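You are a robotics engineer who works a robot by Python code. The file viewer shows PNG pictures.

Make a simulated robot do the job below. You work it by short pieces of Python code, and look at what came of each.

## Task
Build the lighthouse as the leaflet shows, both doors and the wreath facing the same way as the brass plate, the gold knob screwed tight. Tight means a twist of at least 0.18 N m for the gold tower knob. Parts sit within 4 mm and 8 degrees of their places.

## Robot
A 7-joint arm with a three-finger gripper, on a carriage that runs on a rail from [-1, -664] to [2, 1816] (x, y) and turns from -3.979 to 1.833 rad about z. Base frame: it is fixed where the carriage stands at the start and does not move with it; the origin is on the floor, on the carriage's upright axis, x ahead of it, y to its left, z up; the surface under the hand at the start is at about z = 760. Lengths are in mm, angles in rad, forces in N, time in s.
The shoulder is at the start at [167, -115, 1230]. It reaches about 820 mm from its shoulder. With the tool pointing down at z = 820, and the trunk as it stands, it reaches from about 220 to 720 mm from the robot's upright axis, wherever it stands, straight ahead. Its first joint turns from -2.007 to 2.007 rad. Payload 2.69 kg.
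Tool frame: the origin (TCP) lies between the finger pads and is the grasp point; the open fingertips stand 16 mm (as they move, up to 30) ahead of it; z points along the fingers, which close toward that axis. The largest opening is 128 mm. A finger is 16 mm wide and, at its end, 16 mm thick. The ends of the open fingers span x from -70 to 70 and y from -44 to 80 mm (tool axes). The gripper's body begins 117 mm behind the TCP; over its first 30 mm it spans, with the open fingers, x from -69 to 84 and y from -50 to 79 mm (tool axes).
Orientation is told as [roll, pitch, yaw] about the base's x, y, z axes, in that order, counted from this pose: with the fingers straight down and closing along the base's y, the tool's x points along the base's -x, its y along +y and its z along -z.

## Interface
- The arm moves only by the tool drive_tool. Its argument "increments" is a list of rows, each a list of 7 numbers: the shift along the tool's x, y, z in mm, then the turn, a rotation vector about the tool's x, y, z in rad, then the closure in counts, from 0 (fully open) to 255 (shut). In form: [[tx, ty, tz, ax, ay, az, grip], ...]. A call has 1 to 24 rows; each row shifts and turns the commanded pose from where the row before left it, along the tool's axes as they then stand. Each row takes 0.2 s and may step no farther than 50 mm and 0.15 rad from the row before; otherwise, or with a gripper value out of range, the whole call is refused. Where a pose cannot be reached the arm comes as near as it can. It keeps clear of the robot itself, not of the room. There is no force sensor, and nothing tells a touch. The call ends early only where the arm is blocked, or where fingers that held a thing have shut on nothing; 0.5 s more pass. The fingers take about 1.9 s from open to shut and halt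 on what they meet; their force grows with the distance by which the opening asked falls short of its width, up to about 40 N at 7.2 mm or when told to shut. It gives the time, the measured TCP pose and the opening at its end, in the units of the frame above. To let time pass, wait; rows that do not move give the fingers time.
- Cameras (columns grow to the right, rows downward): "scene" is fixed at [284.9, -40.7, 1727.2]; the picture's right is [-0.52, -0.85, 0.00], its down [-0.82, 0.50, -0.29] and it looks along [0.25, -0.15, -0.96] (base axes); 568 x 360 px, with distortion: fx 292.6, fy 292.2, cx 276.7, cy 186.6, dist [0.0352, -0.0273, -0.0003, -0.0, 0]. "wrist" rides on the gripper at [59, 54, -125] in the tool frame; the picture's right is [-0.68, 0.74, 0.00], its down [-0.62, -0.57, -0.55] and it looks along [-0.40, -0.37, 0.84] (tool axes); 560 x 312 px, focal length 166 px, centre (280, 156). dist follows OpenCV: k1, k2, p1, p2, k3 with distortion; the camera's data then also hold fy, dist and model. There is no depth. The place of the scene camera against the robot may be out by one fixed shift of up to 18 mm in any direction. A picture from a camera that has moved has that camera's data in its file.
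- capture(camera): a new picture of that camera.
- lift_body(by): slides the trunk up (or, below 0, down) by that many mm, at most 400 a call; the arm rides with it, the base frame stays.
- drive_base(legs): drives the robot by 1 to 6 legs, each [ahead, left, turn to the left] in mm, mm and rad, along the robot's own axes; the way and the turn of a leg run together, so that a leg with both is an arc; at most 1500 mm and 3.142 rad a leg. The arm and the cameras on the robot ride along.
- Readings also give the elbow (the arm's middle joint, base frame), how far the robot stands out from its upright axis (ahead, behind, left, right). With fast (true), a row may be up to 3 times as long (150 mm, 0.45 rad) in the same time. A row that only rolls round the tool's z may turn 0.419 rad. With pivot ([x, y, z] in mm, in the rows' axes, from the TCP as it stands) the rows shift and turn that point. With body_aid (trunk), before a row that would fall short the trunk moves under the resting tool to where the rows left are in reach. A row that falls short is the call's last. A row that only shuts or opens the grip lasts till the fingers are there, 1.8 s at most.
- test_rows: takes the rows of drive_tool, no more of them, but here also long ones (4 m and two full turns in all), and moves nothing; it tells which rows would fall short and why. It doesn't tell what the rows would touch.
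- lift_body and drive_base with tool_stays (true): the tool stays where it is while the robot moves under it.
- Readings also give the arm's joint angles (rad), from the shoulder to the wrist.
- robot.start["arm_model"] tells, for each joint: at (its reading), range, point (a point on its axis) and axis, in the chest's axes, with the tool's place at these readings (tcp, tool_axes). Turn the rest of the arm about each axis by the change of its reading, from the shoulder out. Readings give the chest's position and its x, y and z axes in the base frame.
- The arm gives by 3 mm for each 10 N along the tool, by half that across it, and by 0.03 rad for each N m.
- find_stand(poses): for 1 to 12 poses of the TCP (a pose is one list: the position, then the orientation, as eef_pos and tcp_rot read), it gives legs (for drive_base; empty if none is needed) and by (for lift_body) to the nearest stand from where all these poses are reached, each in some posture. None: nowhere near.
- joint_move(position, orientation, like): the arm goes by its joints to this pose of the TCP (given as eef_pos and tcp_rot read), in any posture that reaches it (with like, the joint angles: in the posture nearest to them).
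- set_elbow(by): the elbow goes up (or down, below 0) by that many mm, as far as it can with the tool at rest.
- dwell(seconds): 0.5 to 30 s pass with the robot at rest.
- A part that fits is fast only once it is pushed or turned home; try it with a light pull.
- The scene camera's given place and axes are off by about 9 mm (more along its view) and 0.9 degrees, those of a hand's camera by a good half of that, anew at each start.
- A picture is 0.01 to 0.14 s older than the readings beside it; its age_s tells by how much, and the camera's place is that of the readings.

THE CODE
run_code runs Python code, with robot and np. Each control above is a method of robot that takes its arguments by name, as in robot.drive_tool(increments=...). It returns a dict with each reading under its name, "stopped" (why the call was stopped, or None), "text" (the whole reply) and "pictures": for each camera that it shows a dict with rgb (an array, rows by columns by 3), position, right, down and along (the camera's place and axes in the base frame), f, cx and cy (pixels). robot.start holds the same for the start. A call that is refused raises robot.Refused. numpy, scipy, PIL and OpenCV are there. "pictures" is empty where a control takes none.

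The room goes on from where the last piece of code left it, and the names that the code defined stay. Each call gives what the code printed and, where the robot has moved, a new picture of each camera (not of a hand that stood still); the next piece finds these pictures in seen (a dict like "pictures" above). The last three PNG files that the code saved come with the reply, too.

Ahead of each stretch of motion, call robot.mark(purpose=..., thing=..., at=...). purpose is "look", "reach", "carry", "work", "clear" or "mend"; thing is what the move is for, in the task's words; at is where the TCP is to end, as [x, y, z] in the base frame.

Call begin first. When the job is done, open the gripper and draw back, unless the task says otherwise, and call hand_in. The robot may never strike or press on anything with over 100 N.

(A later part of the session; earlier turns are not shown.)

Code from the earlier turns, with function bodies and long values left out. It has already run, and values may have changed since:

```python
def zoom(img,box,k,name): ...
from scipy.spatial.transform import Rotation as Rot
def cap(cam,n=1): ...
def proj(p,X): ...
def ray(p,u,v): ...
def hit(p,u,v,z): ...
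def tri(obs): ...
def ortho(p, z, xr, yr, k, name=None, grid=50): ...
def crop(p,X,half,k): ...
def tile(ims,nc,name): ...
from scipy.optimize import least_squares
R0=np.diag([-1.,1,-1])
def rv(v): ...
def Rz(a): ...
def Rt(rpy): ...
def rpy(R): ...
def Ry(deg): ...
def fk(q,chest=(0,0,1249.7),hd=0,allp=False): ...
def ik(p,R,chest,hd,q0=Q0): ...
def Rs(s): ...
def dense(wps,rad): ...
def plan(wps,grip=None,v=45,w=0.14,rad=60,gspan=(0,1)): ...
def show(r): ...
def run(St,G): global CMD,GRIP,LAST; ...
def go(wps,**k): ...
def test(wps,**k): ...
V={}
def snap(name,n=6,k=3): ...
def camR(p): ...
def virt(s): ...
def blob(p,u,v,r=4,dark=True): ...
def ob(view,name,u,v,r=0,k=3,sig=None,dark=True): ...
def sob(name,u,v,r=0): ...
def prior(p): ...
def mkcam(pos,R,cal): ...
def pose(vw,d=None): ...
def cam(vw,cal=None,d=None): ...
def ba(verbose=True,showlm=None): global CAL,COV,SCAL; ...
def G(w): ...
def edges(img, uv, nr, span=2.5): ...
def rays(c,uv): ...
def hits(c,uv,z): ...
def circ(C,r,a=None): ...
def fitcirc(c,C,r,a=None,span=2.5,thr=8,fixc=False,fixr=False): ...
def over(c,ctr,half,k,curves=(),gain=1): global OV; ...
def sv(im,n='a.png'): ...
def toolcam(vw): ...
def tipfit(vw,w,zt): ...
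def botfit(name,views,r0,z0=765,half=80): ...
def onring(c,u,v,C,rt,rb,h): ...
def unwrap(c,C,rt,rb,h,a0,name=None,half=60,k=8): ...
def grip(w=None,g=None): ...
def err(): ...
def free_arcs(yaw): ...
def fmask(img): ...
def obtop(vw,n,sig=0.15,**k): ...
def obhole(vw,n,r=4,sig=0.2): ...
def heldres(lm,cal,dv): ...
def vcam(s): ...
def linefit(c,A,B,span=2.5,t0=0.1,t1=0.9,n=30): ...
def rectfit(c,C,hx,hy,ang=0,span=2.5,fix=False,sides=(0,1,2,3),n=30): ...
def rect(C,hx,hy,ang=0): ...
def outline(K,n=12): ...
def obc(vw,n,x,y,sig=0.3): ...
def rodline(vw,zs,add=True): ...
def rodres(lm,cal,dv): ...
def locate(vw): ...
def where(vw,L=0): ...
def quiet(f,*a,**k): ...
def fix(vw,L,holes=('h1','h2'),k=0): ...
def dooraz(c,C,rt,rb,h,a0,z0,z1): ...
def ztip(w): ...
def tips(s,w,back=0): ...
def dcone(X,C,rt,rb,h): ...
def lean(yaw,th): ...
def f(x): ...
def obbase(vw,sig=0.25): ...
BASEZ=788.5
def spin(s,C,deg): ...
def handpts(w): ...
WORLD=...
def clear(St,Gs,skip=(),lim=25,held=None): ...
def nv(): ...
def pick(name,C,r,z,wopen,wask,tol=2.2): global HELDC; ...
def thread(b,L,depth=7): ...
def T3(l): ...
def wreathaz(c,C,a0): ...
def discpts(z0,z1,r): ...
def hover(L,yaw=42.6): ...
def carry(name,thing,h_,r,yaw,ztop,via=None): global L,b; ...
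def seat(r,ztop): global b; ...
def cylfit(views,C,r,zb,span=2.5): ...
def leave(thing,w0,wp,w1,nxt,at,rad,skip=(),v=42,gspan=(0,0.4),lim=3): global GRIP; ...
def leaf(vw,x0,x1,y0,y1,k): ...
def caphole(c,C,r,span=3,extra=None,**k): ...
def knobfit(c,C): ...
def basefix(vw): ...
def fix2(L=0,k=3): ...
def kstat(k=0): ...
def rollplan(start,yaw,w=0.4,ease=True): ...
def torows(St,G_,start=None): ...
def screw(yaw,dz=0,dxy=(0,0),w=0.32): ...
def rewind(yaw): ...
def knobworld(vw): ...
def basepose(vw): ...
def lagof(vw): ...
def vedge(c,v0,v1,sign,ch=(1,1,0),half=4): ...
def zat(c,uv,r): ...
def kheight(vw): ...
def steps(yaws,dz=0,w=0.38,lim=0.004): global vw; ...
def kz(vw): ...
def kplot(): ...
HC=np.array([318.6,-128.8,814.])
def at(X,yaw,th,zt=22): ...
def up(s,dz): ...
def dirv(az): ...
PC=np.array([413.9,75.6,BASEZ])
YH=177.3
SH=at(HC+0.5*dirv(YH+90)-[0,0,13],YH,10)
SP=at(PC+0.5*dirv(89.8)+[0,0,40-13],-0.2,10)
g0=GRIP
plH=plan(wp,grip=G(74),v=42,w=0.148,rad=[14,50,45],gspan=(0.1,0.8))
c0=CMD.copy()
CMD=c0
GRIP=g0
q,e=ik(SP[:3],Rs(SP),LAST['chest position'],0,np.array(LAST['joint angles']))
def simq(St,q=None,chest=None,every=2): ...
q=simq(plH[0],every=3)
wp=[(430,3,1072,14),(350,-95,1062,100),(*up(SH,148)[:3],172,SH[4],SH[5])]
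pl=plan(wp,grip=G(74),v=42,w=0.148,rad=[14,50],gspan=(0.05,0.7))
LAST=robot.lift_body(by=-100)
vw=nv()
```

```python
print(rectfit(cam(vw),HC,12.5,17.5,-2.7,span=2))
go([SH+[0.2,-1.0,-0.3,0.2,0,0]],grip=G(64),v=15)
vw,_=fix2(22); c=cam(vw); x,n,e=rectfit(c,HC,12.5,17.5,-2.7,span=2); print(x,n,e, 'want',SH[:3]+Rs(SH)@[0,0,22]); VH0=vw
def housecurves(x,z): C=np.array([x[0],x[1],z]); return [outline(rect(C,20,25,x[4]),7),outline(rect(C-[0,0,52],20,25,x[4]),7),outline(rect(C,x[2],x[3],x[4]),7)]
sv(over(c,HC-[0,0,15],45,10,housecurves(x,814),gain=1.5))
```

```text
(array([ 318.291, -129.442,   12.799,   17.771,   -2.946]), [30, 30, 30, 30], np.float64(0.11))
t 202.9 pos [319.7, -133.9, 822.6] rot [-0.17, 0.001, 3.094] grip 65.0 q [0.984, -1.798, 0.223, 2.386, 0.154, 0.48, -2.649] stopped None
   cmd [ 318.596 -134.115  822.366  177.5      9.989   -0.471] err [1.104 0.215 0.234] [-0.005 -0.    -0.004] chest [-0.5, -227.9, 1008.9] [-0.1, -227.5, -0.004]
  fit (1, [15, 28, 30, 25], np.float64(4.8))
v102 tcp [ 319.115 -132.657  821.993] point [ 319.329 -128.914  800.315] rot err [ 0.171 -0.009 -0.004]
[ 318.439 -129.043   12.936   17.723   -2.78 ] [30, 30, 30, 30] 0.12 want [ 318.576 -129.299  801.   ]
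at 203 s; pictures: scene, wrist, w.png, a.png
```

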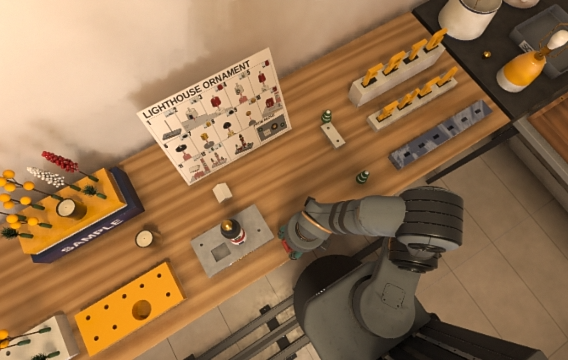

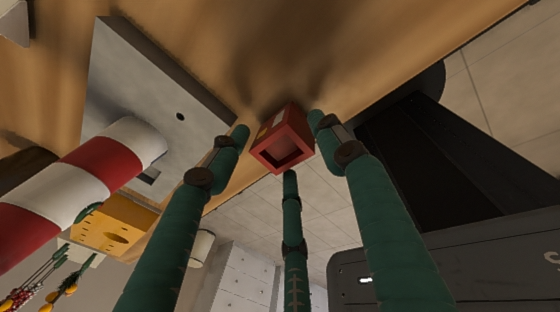

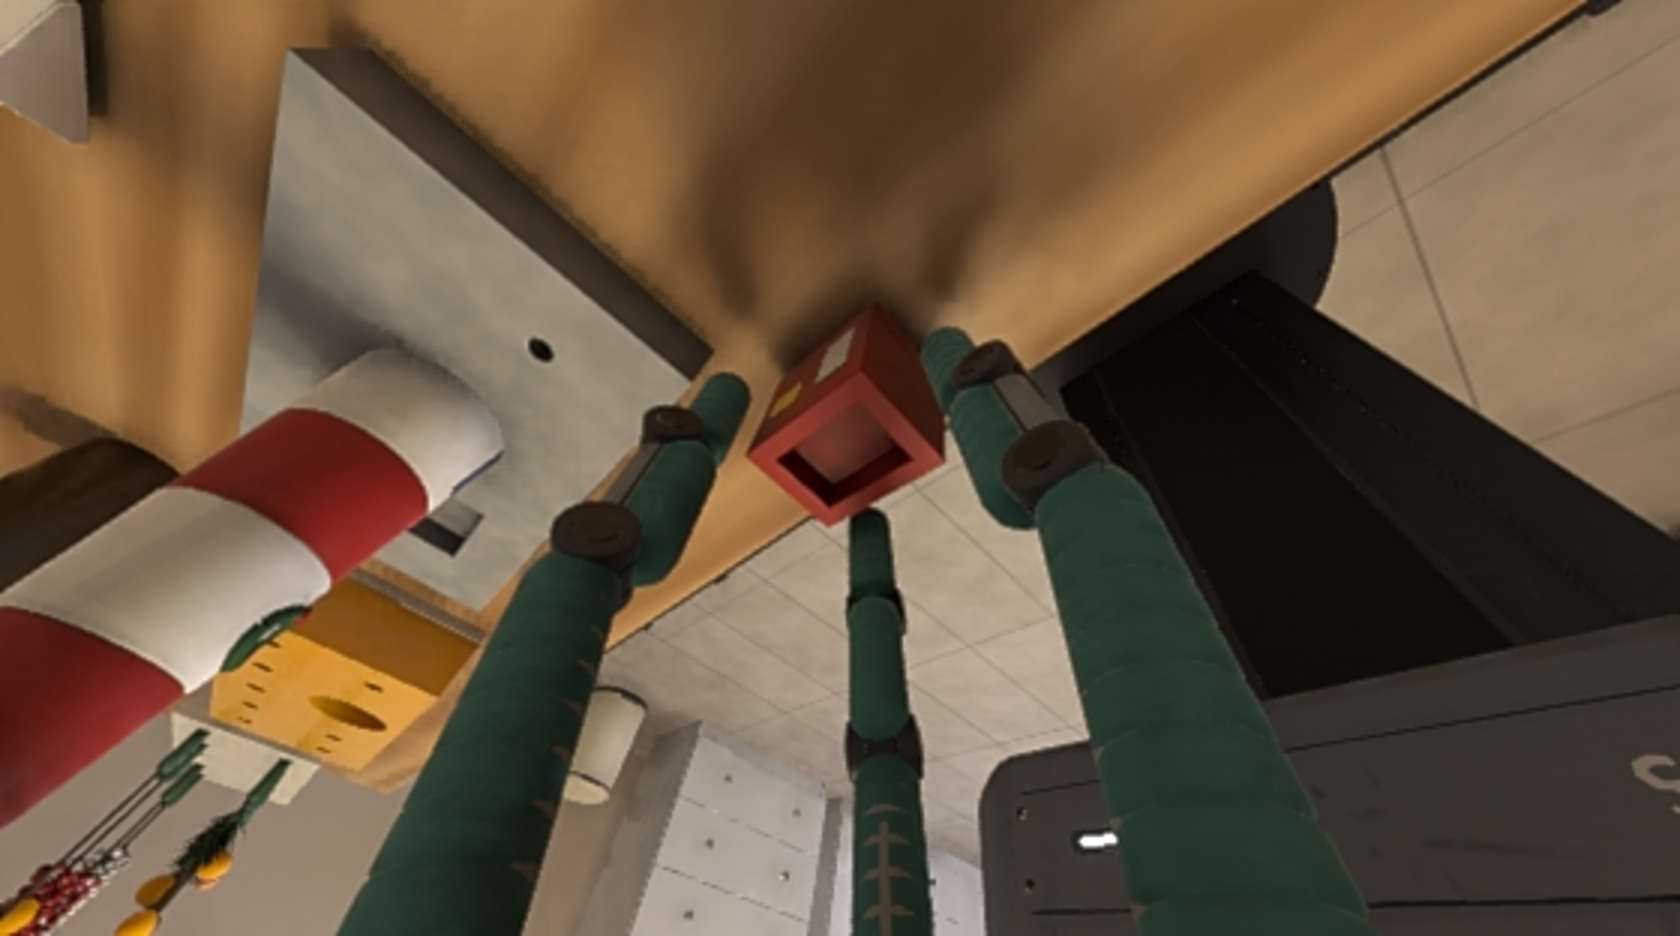

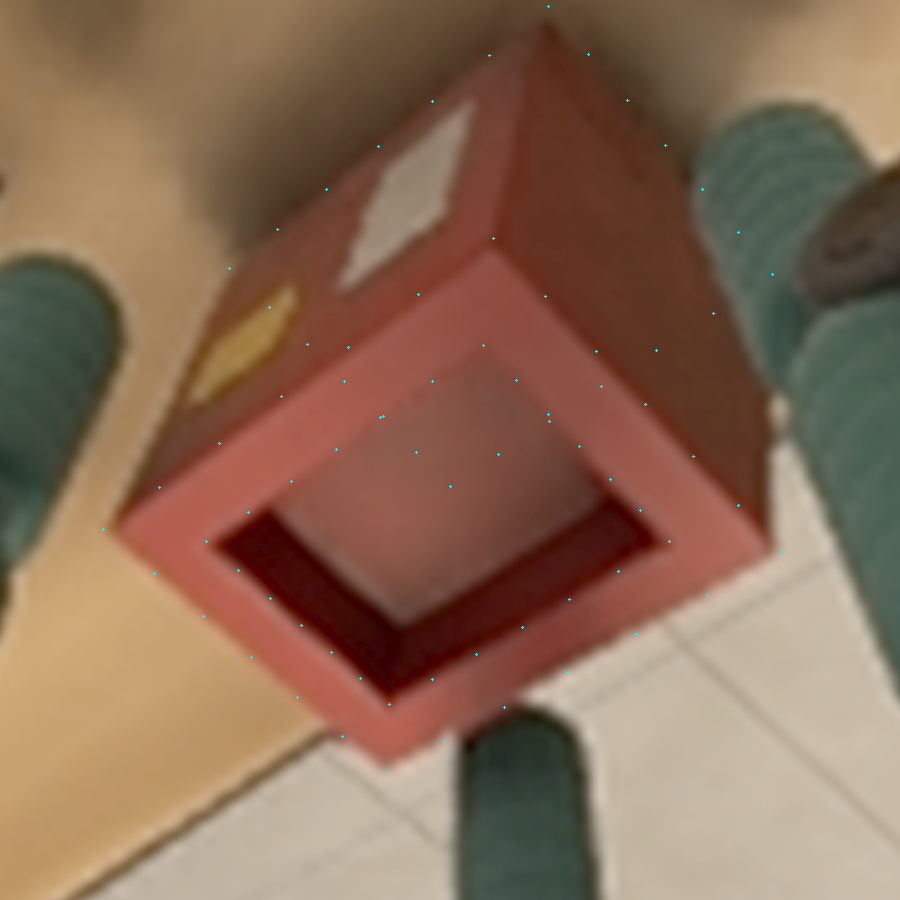

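```python
s=CMD+[-0.8,-0.6,0,0,0,0]; run(np.array([s,s]),[G(57),G(44.5)])
vw,_=fix2(22); c=cam(vw); VH1=vw
def segfit(c,T,segs,span=2.0,prior=(3,0.03),dof=(0,1,2,3,4,5),n=16):
    # T=(t,R): refine a rigid pose from straight edges
    t0,R0_=T; x=np.zeros(6); dof=list(dof)
    def W(x,X): return t0+x[:3]+np.asarray(X,float)@(rv(x[3:])@R0_).T
    for it in range(3):
        E=[linefit(c,W(x,a),W(x,b),span if it==0 else 1.4,0.12,0.88,n) for a,b in segs]
        def f(y):
            z=np.zeros(6); z[dof]=y; r=[z[:3]/prior[0]*.2,z[3:]/prior[1]*.2]
            for (a,b),e in zip(segs,E):
                if len(e):
                    p,q=proj(c,W(z,[a,b])); d=(q-p)/np.linalg.norm(q-p); r.append((e-p)@[d[1],-d[0]])
            return np.concatenate(r)
        s=least_squares(f,x[dof],loss='cauchy',f_scale=0.3,x_scale=np.array([1,1,1,.02,.02,.02])[dof]); x[dof]=s.x
    return (t0+x[:3],rv(x[3:])@R0_),np.median(np.abs(s.fun)).round(2),[len(e) for e in E]
def rsegs(hx,hy,z,idx=(0,1,2,3)): K=rect((0,0,z),hx,hy); return [(K[i],K[(i+1)%4]) for i in idx]
# house frame: origin at the centre of its top, door on +x
HSEG=rsegs(19.7,24.7,0)+rsegs(12.85,17.75,0,(0,1))+rsegs(19.5,24.5,-52,(2,3))+[((19.7,-24.7,0),(19.7,-24.7,-40)),((19.7,24.7,0),(19.7,24.7,-40))]
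def pT(T): print('   ',T[0].round(2),np.degrees(Rot.from_matrix(T[1]).as_euler('zxy')).round(2))
for v in(VH0,VH1):
    for dof in((0,1,5),(0,1,3,4,5),(0,1,2,3,4,5)):
        T,e,n=segfit(cam(v),(np.array([318.4,-129,814.3]),Rz(np.radians(-2.8))),HSEG,dof=dof); print(v,e,n,end=''); pT(T)
def segc(T,segs): return [T[0]+(np.array(a)+np.linspace(0,1,8)[:,None]*(np.array(b)-a))@T[1].T for a,b in segs]
sv(over(c,HC-[0,0,15],45,10,segc(T,HSEG),gain=1.5))
```

```text
t 203.6 pos [317.8, -134.2, 823.3] rot [-0.17, 0.001, 3.092] grip 47.8 q [0.986, -1.799, 0.22, 2.389, 0.154, 0.48, -2.649] stopped None
   cmd [ 317.796 -134.715  822.366  177.5      9.989   -0.471] err [0.004 0.515 0.934] [-0.005 -0.    -0.006] chest [-0.6, -227.9, 1008.9] [-0.1, -227.5, -0.004]
  fit (1, [15, 30, 30, 25], np.float64(3.1))
v103 tcp [ 318.22  -133.656  822.621] point [ 318.451 -129.919  800.941] rot err [ 0.171 -0.01  -0.005]
v102 0.1 [16, 16, 16, 16, 16, 16, 11, 15, 16, 16]    [ 318.55 -129.02  814.3 ] [-2.44  0.    0.  ]
v102 0.1 [16, 16, 16, 16, 16, 16, 11, 16, 16, 16]    [ 318.43 -129.03  814.3 ] [-2.48  0.11 -0.38]
v102 0.1 [16, 16, 16, 16, 16, 16, 10, 16, 16, 16]    [ 318.19 -128.72  813.76] [-2.61  0.3  -0.52]
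v103 0.11 [16, 16, 13, 14, 16, 16, 10, 15, 16, 0]    [ 318.16 -127.96  814.3 ] [-2.34  0.    0.  ]
v103 0.11 [16, 16, 13, 14, 16, 16, 10, 15, 16, 0]    [ 318.1  -127.99  814.3 ] [-2.41  0.1  -0.19]
v103 0.11 [16, 16, 13, 14, 16, 16, 10, 15, 16, 0]    [ 318.06 -127.92  814.19] [-2.42  0.11 -0.21]
at 204 s; pictures: scene, wrist, w.png, a.png
```

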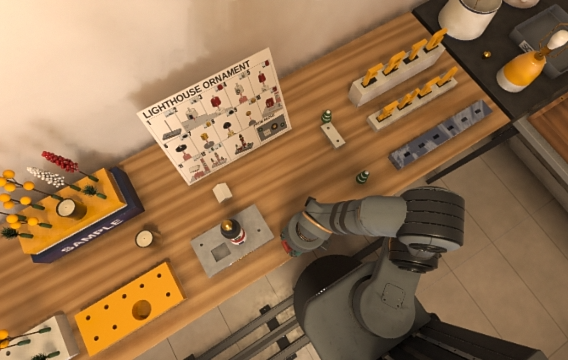

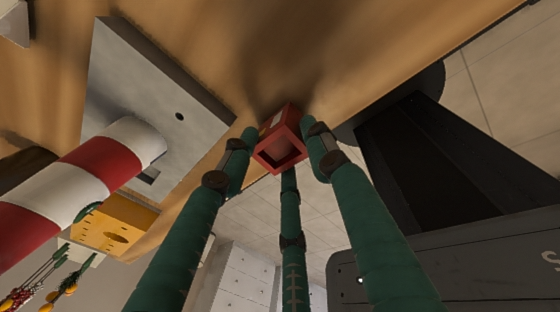

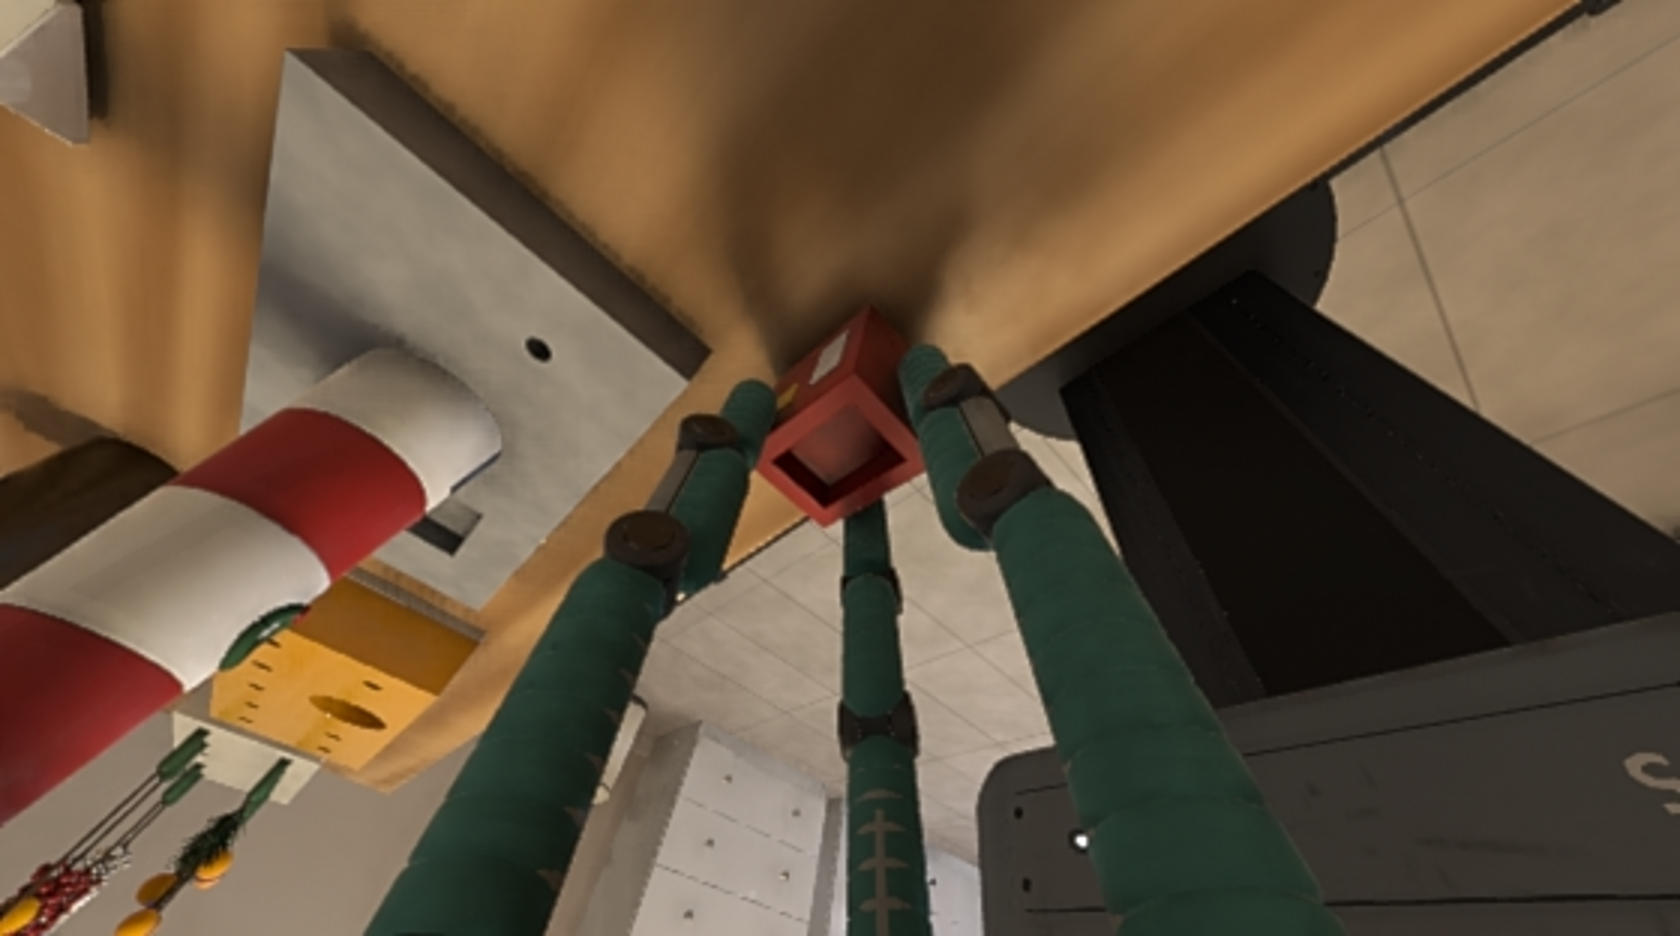

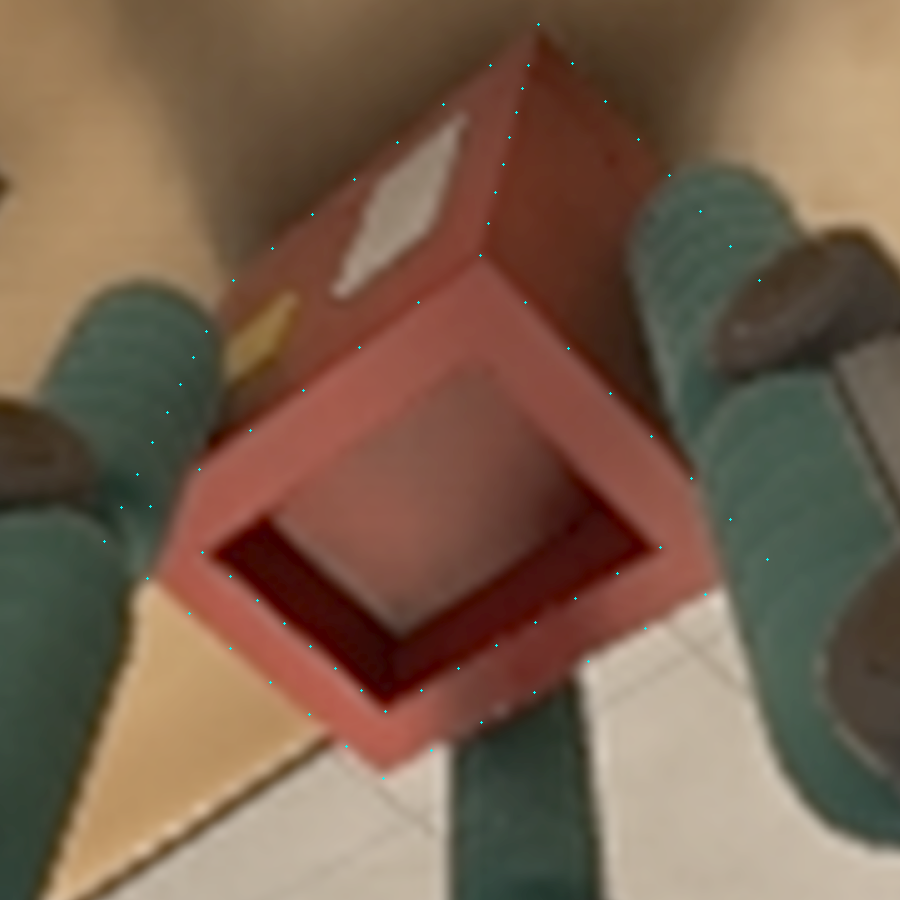

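```python
def inhand(vw,T): p,R=pose(vw); return (R.T@(T[0]-p),R.T@T[1])
def state(p,R,yaw0):
    z=R@[0,0,-1.]; ax=np.cross([0,0,1.],z); th=np.arcsin(np.linalg.norm(ax)); v=ax/(np.linalg.norm(ax)+1e-12)*th
    M=rv(-v)@R@R0.T; y=np.degrees(np.arctan2(M[1,0],M[0,0])); y+=360*round((yaw0-y)/360)
    return np.r_[p,y,np.degrees(v[:2])]
def toolfor(TH_,t,R,yaw0): Rt_=R@TH_[1].T; return state(np.array(t,float)-Rt_@TH_[0],Rt_,yaw0)
def actual(vw): return state(*pose(vw),V[vw]['cmd'][3])
T,_,_=segfit(cam(VH1),(np.array([318.4,-129,814.3]),Rz(np.radians(-2.8))),HSEG,dof=(0,1,5)); THH=inhand(VH1,T)
RH=Rz(np.radians(179.8)); SP=toolfor(THH,PC+[0,0,51.8],RH,0); print(SP)
def boxpts(TH_,hx,hy,zs): return np.array([[*(TH_[0]+TH_[1]@p),0] for z in zs for p in outline(rect((0,0,z),hx,hy),5)])
WORLD.pop('house')
wp=[(318,-128,880,155,8,0),(312,-20,900,95,0,0),(350,88,900,25,-8,0),up(SP,42)-[0,0.8,0,0,0,0],up(SP,6)-[0,0.8,0,0,0,0]]
pl=plan(wp,v=40,w=0.148,rad=[25,50,40,16]); cl=clear(*pl,held=boxpts(THH,20,25,(0,-25,-52)))
q=simq(pl[0],every=6); print(np.array(fk(q,LAST['chest position'],0,True)[2]).round())
test(wp,v=40,w=0.148,rad=[25,50,40,16])
```

```text
[413.622  81.287 848.621  -0.666  -9.795   0.238]
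24 rows, clearance {'s1': (17.1, 23), 's2': (20.6, 23), 's3': (23.6, 22)}
0 [ 318. -134.  831.  174.   10.   -0.] [ 0.98 -1.79  0.19  2.38  0.12  0.53 -2.59] 0.0
6 [315. -76. 890. 126.   4.   0.] [ 0.83 -1.85  0.17  2.07 -0.21  0.98 -1.47] 0.0
12 [323.   8. 900.  77.  -2.   0.] [ 0.61 -1.8   0.39  1.69 -0.38  1.29 -0.5 ] 0.0
18 [356.  78. 899.  27.  -8.   0.] [ 0.35 -1.56  0.61  1.32 -0.52  1.6   0.28] 0.0
23 [414.  80. 855.  -1. -10.   0.] [ 0.33 -1.43  0.79  1.18 -0.55  1.59  0.66] 0.0
[[  59. -228.  909.]
 [ 208. -279.  989.]
 [ 208. -279. 1009.]
 [ 311.  -76. 1187.]
 [ 348.   -2. 1191.]
 [ 415.  128. 1131.]
 [ 414.  116. 1062.]]
24 rows: every row is in reach
at 204 s; pictures: scene, wrist
```

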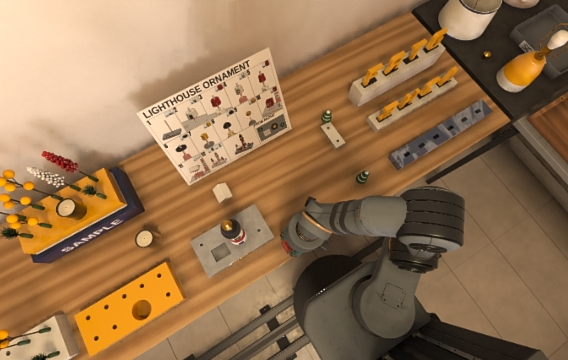

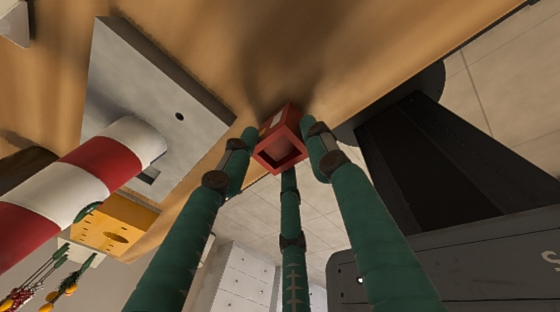

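```python
robot.mark(purpose="carry",thing="red cottage with the door",at=list(map(float,up(SP,-12)[:3])))
run(*pl)
def heldpose(vw,TH_,segs,**k):
    p,R=pose(vw); T0=(p+R@TH_[0],R@TH_[1]); T,e,n=segfit(cam(vw),T0,segs,**k); print('  by the grasp',end=''); pT(T0); print('  by the picture',e,end=''); pT(T); return T0,T
vw,_=fix2(22); T0,T=heldpose(vw,THH,HSEG,prior=(1,0.01))
for X in(T0,T): print('foot',X[0]+X[1]@[0,0,-51.8]-PC)
c=cam(vw); sv(over(c,PC+[0,0,30],45,10,segc(T0,HSEG)+[outline(rect(PC,20.8,25.9,-0.2))],gain=1.3))
```

```text
t 208.9 pos [413.4, 82.1, 856.0] rot [-0.165, -0.007, -0.013] grip 47.6 q [0.351, -1.459, 0.798, 1.159, -0.55, 1.59, 0.672] stopped None
   cmd [413.622  80.487 854.621  -0.666  -9.795   0.238] err [-0.222  1.613  1.379] [ 0.006 -0.009 -0.001] chest [-1.1, -228.8, 1010.3] [-0.1, -227.5, -0.004]
  fit (1, [30, 30, 18, 19], np.float64(12.3))
v104 tcp [413.08   81.575 854.527] point [413.163  77.947 832.828] rot err [-0.166 -0.004 -0.001]
  by the grasp    [413.42  75.93 846.18] [179.77   0.3   -0.46]
  by the picture 0.1    [413.23  76.18 846.32] [179.32   0.27  -0.37]
foot [-0.058  0.606  5.882]
foot [-0.339  0.819  6.026]
at 209 s; pictures: scene, wrist, w.png, a.png
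```

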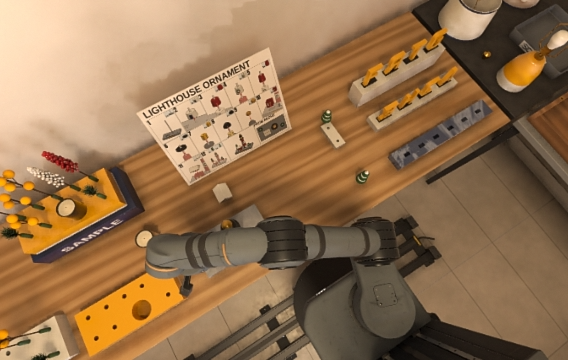

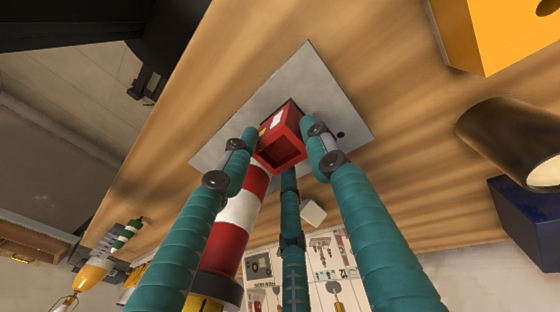

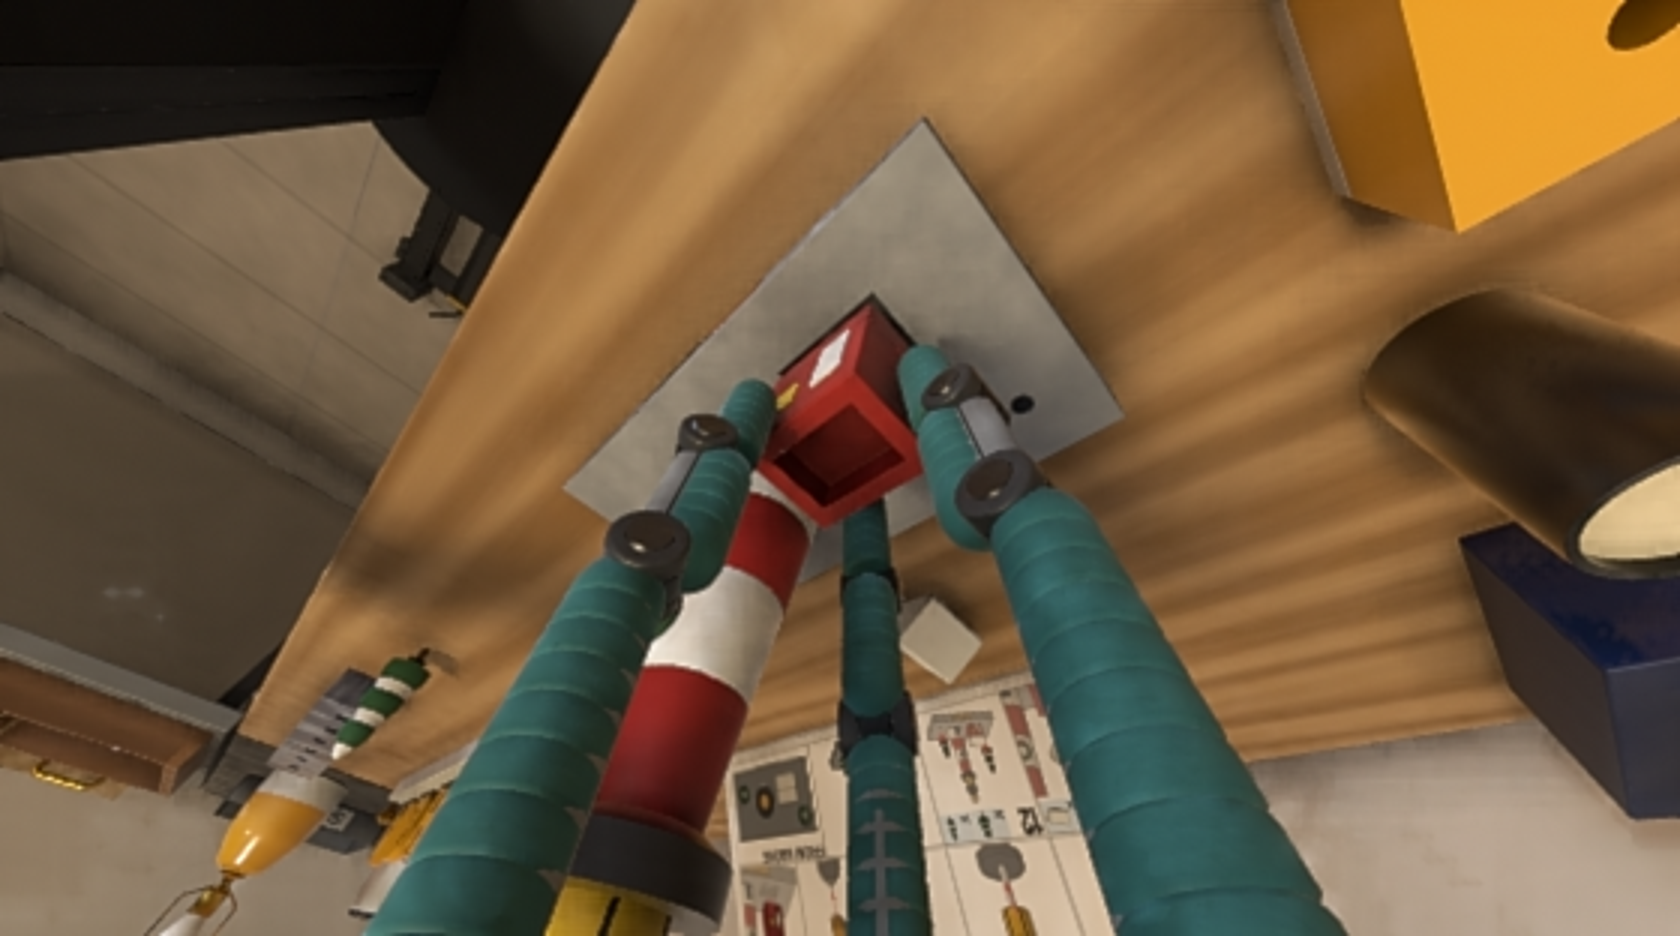

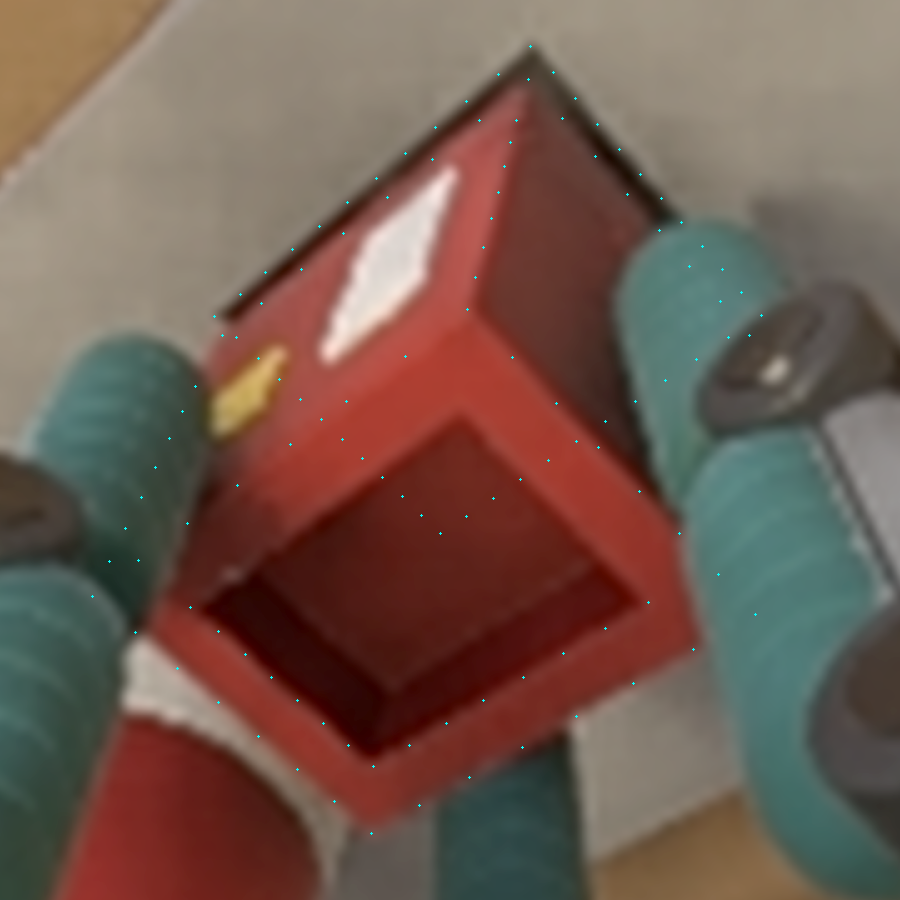

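```python
def hstat():
    global vw,T0,T
    vw,_=fix2(22); T0,T=heldpose(vw,THH,HSEG,prior=(1,0.01))
    for X in(T0,T): print('foot',X[0]+X[1]@[0,0,-51.8]-PC)
    ez=pose(vw)[0][2]-CMD[2]; print('z err',ez); return ez,T[0][2]-T0[0][2]
s=CMD+[0.3,-0.7,0,0.2,0,0.15]
go([up(s,-3.5),up(s,-10)],v=3.5,rad=1); hstat()
```

```text
t 210.0 pos [414.7, 80.9, 843.7] rot [-0.173, -0.001, -0.01] grip 47.6 q [0.354, -1.459, 0.819, 1.161, -0.543, 1.569, 0.677] stopped None
   cmd [413.922  79.787 844.621  -0.466  -9.795   0.388] err [ 0.778  1.113 -0.921] [-0.002 -0.006 -0.001] chest [-1.0, -228.7, 1010.3] [-0.1, -227.5, -0.004]
  fit (1, [30, 30, 21, 18], np.float64(11.0))
v105 tcp [414.241  80.569 843.776] point [414.231  76.795 822.102] rot err [-0.172  0.    -0.002]
  by the grasp    [414.56  74.87 835.46] [179.91  -0.08  -0.19]
  by the picture 0.1    [414.05  75.6  836.35] [179.32   0.34   0.82]
foot [ 0.834 -0.803 -4.835]
foot [-0.595  0.303 -3.943]
z err -0.8442371214075592
at 210 s; pictures: scene, wrist, w.png
```

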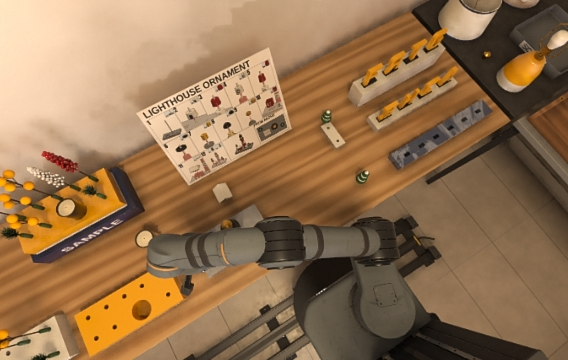

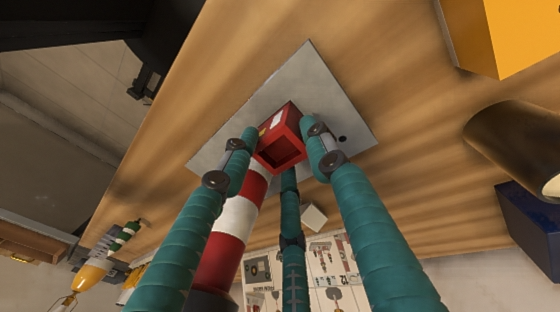

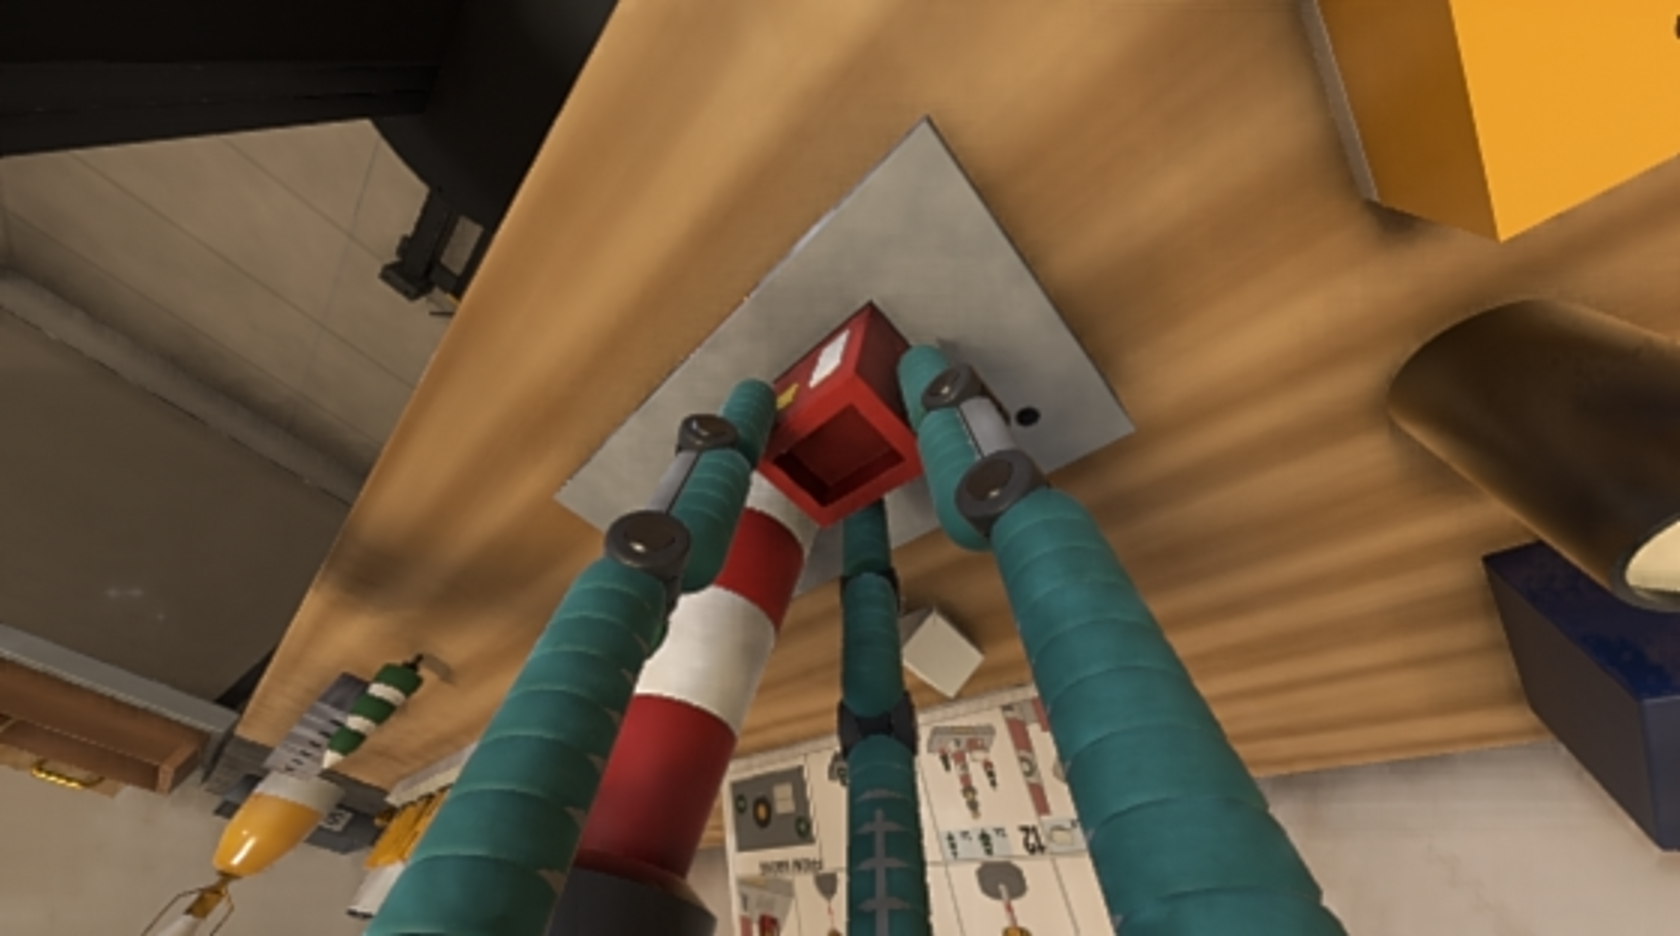

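```python
HSEG0=HSEG; HSEG=HSEG0[:6]+HSEG0[8:9]
def hstat():
    global vw,T0,T
    vw,_=fix2(22); T0,T=heldpose(vw,THH,HSEG,prior=(3,0.01),dof=(2,))
    for X in(T0,T): print('foot',X[0]+X[1]@[0,0,-51.8]-PC)
    ez=pose(vw)[0][2]-CMD[2]; print('z err',ez); return ez,T[0][2]-T0[0][2]
heldpose('v104',THH,HSEG,dof=(2,)); heldpose('v105',THH,HSEG,dof=(2,))
robot.mark(purpose="work",thing="red cottage with the door",at=list(map(float,up(SP,-12)[:3])))
go([CMD+[-0.3,0.3,-11,0,0,0]],v=4); hstat()
```

```text
by the grasp    [413.42  75.93 846.18] [179.77   0.3   -0.46]
  by the picture 0.2    [413.42  75.93 845.99] [179.77   0.3   -0.46]
  by the grasp    [414.56  74.87 835.46] [179.91  -0.08  -0.19]
  by the picture 0.1    [414.56  74.87 835.25] [179.91  -0.08  -0.19]
t 211.1 pos [415.0, 80.9, 834.9] rot [-0.171, 0.001, -0.012] grip 47.6 q [0.363, -1.468, 0.836, 1.164, -0.531, 1.543, 0.691] stopped None
   cmd [413.622  80.087 833.621  -0.466  -9.795   0.388] err [1.378 0.813 1.279] [-0.    -0.004 -0.003] chest [-1.2, -229.0, 1010.4] [-0.1, -227.5, -0.004]
  fit (1, [30, 30, 22, 18], np.float64(9.6))
v106 tcp [414.217  80.496 835.156] point [414.159  76.741 813.479] rot err [-0.171  0.002 -0.004]
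  by the grasp    [414.51  74.8  826.84] [179.77  -0.03  -0.09]
  by the picture 0.1    [414.51  74.8  826.62] [179.77  -0.03  -0.09]
foot [  0.691  -0.823 -13.461]
foot [  0.691  -0.823 -13.677]
z err 1.535489509245167
at 211 s; pictures: scene, wrist, w.png
```

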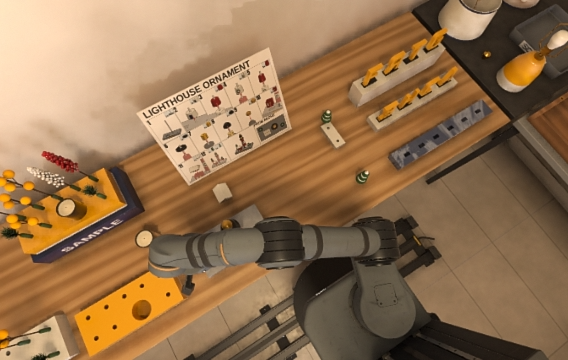

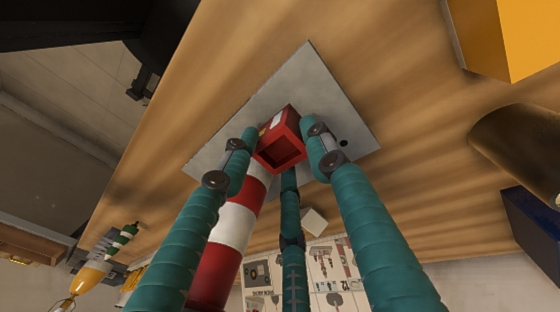

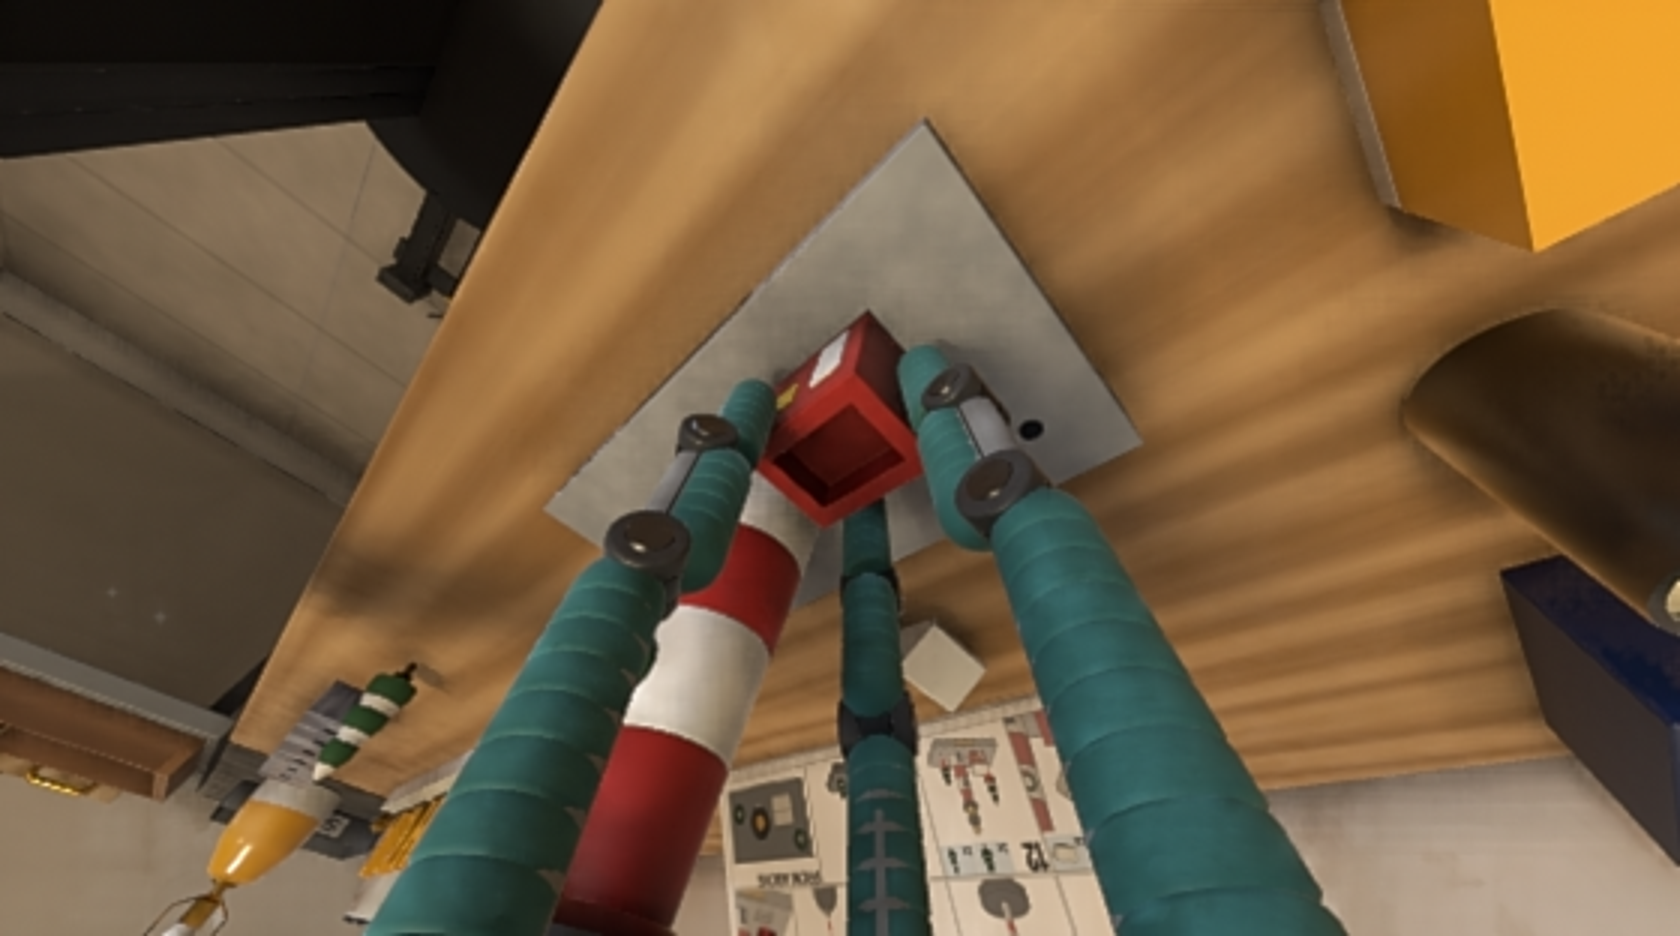

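```python
go([up(CMD,-3.2)],v=3); hstat(); zhome=pose(vw)[0][2]
go([(CMD[0],CMD[1],zhome+2.8)],v=4); hstat(); print('rose by',pose(vw)[0][2]-zhome)
```

```text
t 211.9 pos [415.2, 81.0, 834.5] rot [-0.173, -0.003, -0.012] grip 47.6 q [0.361, -1.468, 0.838, 1.164, -0.532, 1.541, 0.693] stopped None
   cmd [413.622  80.087 830.421  -0.466  -9.795   0.388] err [1.578 0.913 4.079] [-0.002 -0.008 -0.003] chest [-1.6, -229.3, 1010.5] [-0.1, -227.5, -0.004]
  fit (1, [30, 30, 18, 18], np.float64(8.7))
v107 tcp [414.156  80.592 834.797] point [414.159  76.812 813.124] rot err [-0.173 -0.001 -0.004]
  by the grasp    [414.47  74.89 826.49] [179.78  -0.1   -0.25]
  by the picture 0.1    [414.47  74.89 826.62] [179.78  -0.1   -0.25]
foot [  0.798  -0.8   -13.812]
foot [  0.798  -0.8   -13.681]
z err 4.3759973794487905
t 213.0 pos [414.8, 81.8, 836.2] rot [-0.173, 0.001, -0.01] grip 47.6 q [0.36, -1.466, 0.829, 1.168, -0.534, 1.548, 0.688] stopped None
   cmd [413.622  80.087 837.597  -0.466  -9.795   0.388] err [ 1.178  1.713 -1.397] [-0.002 -0.004 -0.001] chest [-1.0, -228.6, 1010.2] [-0.1, -227.4, -0.004]
  fit (1, [30, 30, 17, 18], np.float64(10.2))
v108 tcp [413.902  80.609 837.127] point [413.842  76.814 815.457] rot err [-0.173  0.002 -0.003]
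  by the grasp    [414.2   74.9  828.82] [179.85  -0.14  -0.07]
  by the picture 0.1    [414.2  74.9 829.2] [179.85  -0.14  -0.07]
foot [  0.363  -0.822 -11.479]
foot [  0.363  -0.822 -11.095]
z err -0.46959764450184593
rose by 2.3304023554981086
at 213 s; pictures: scene, wrist, w.png
```

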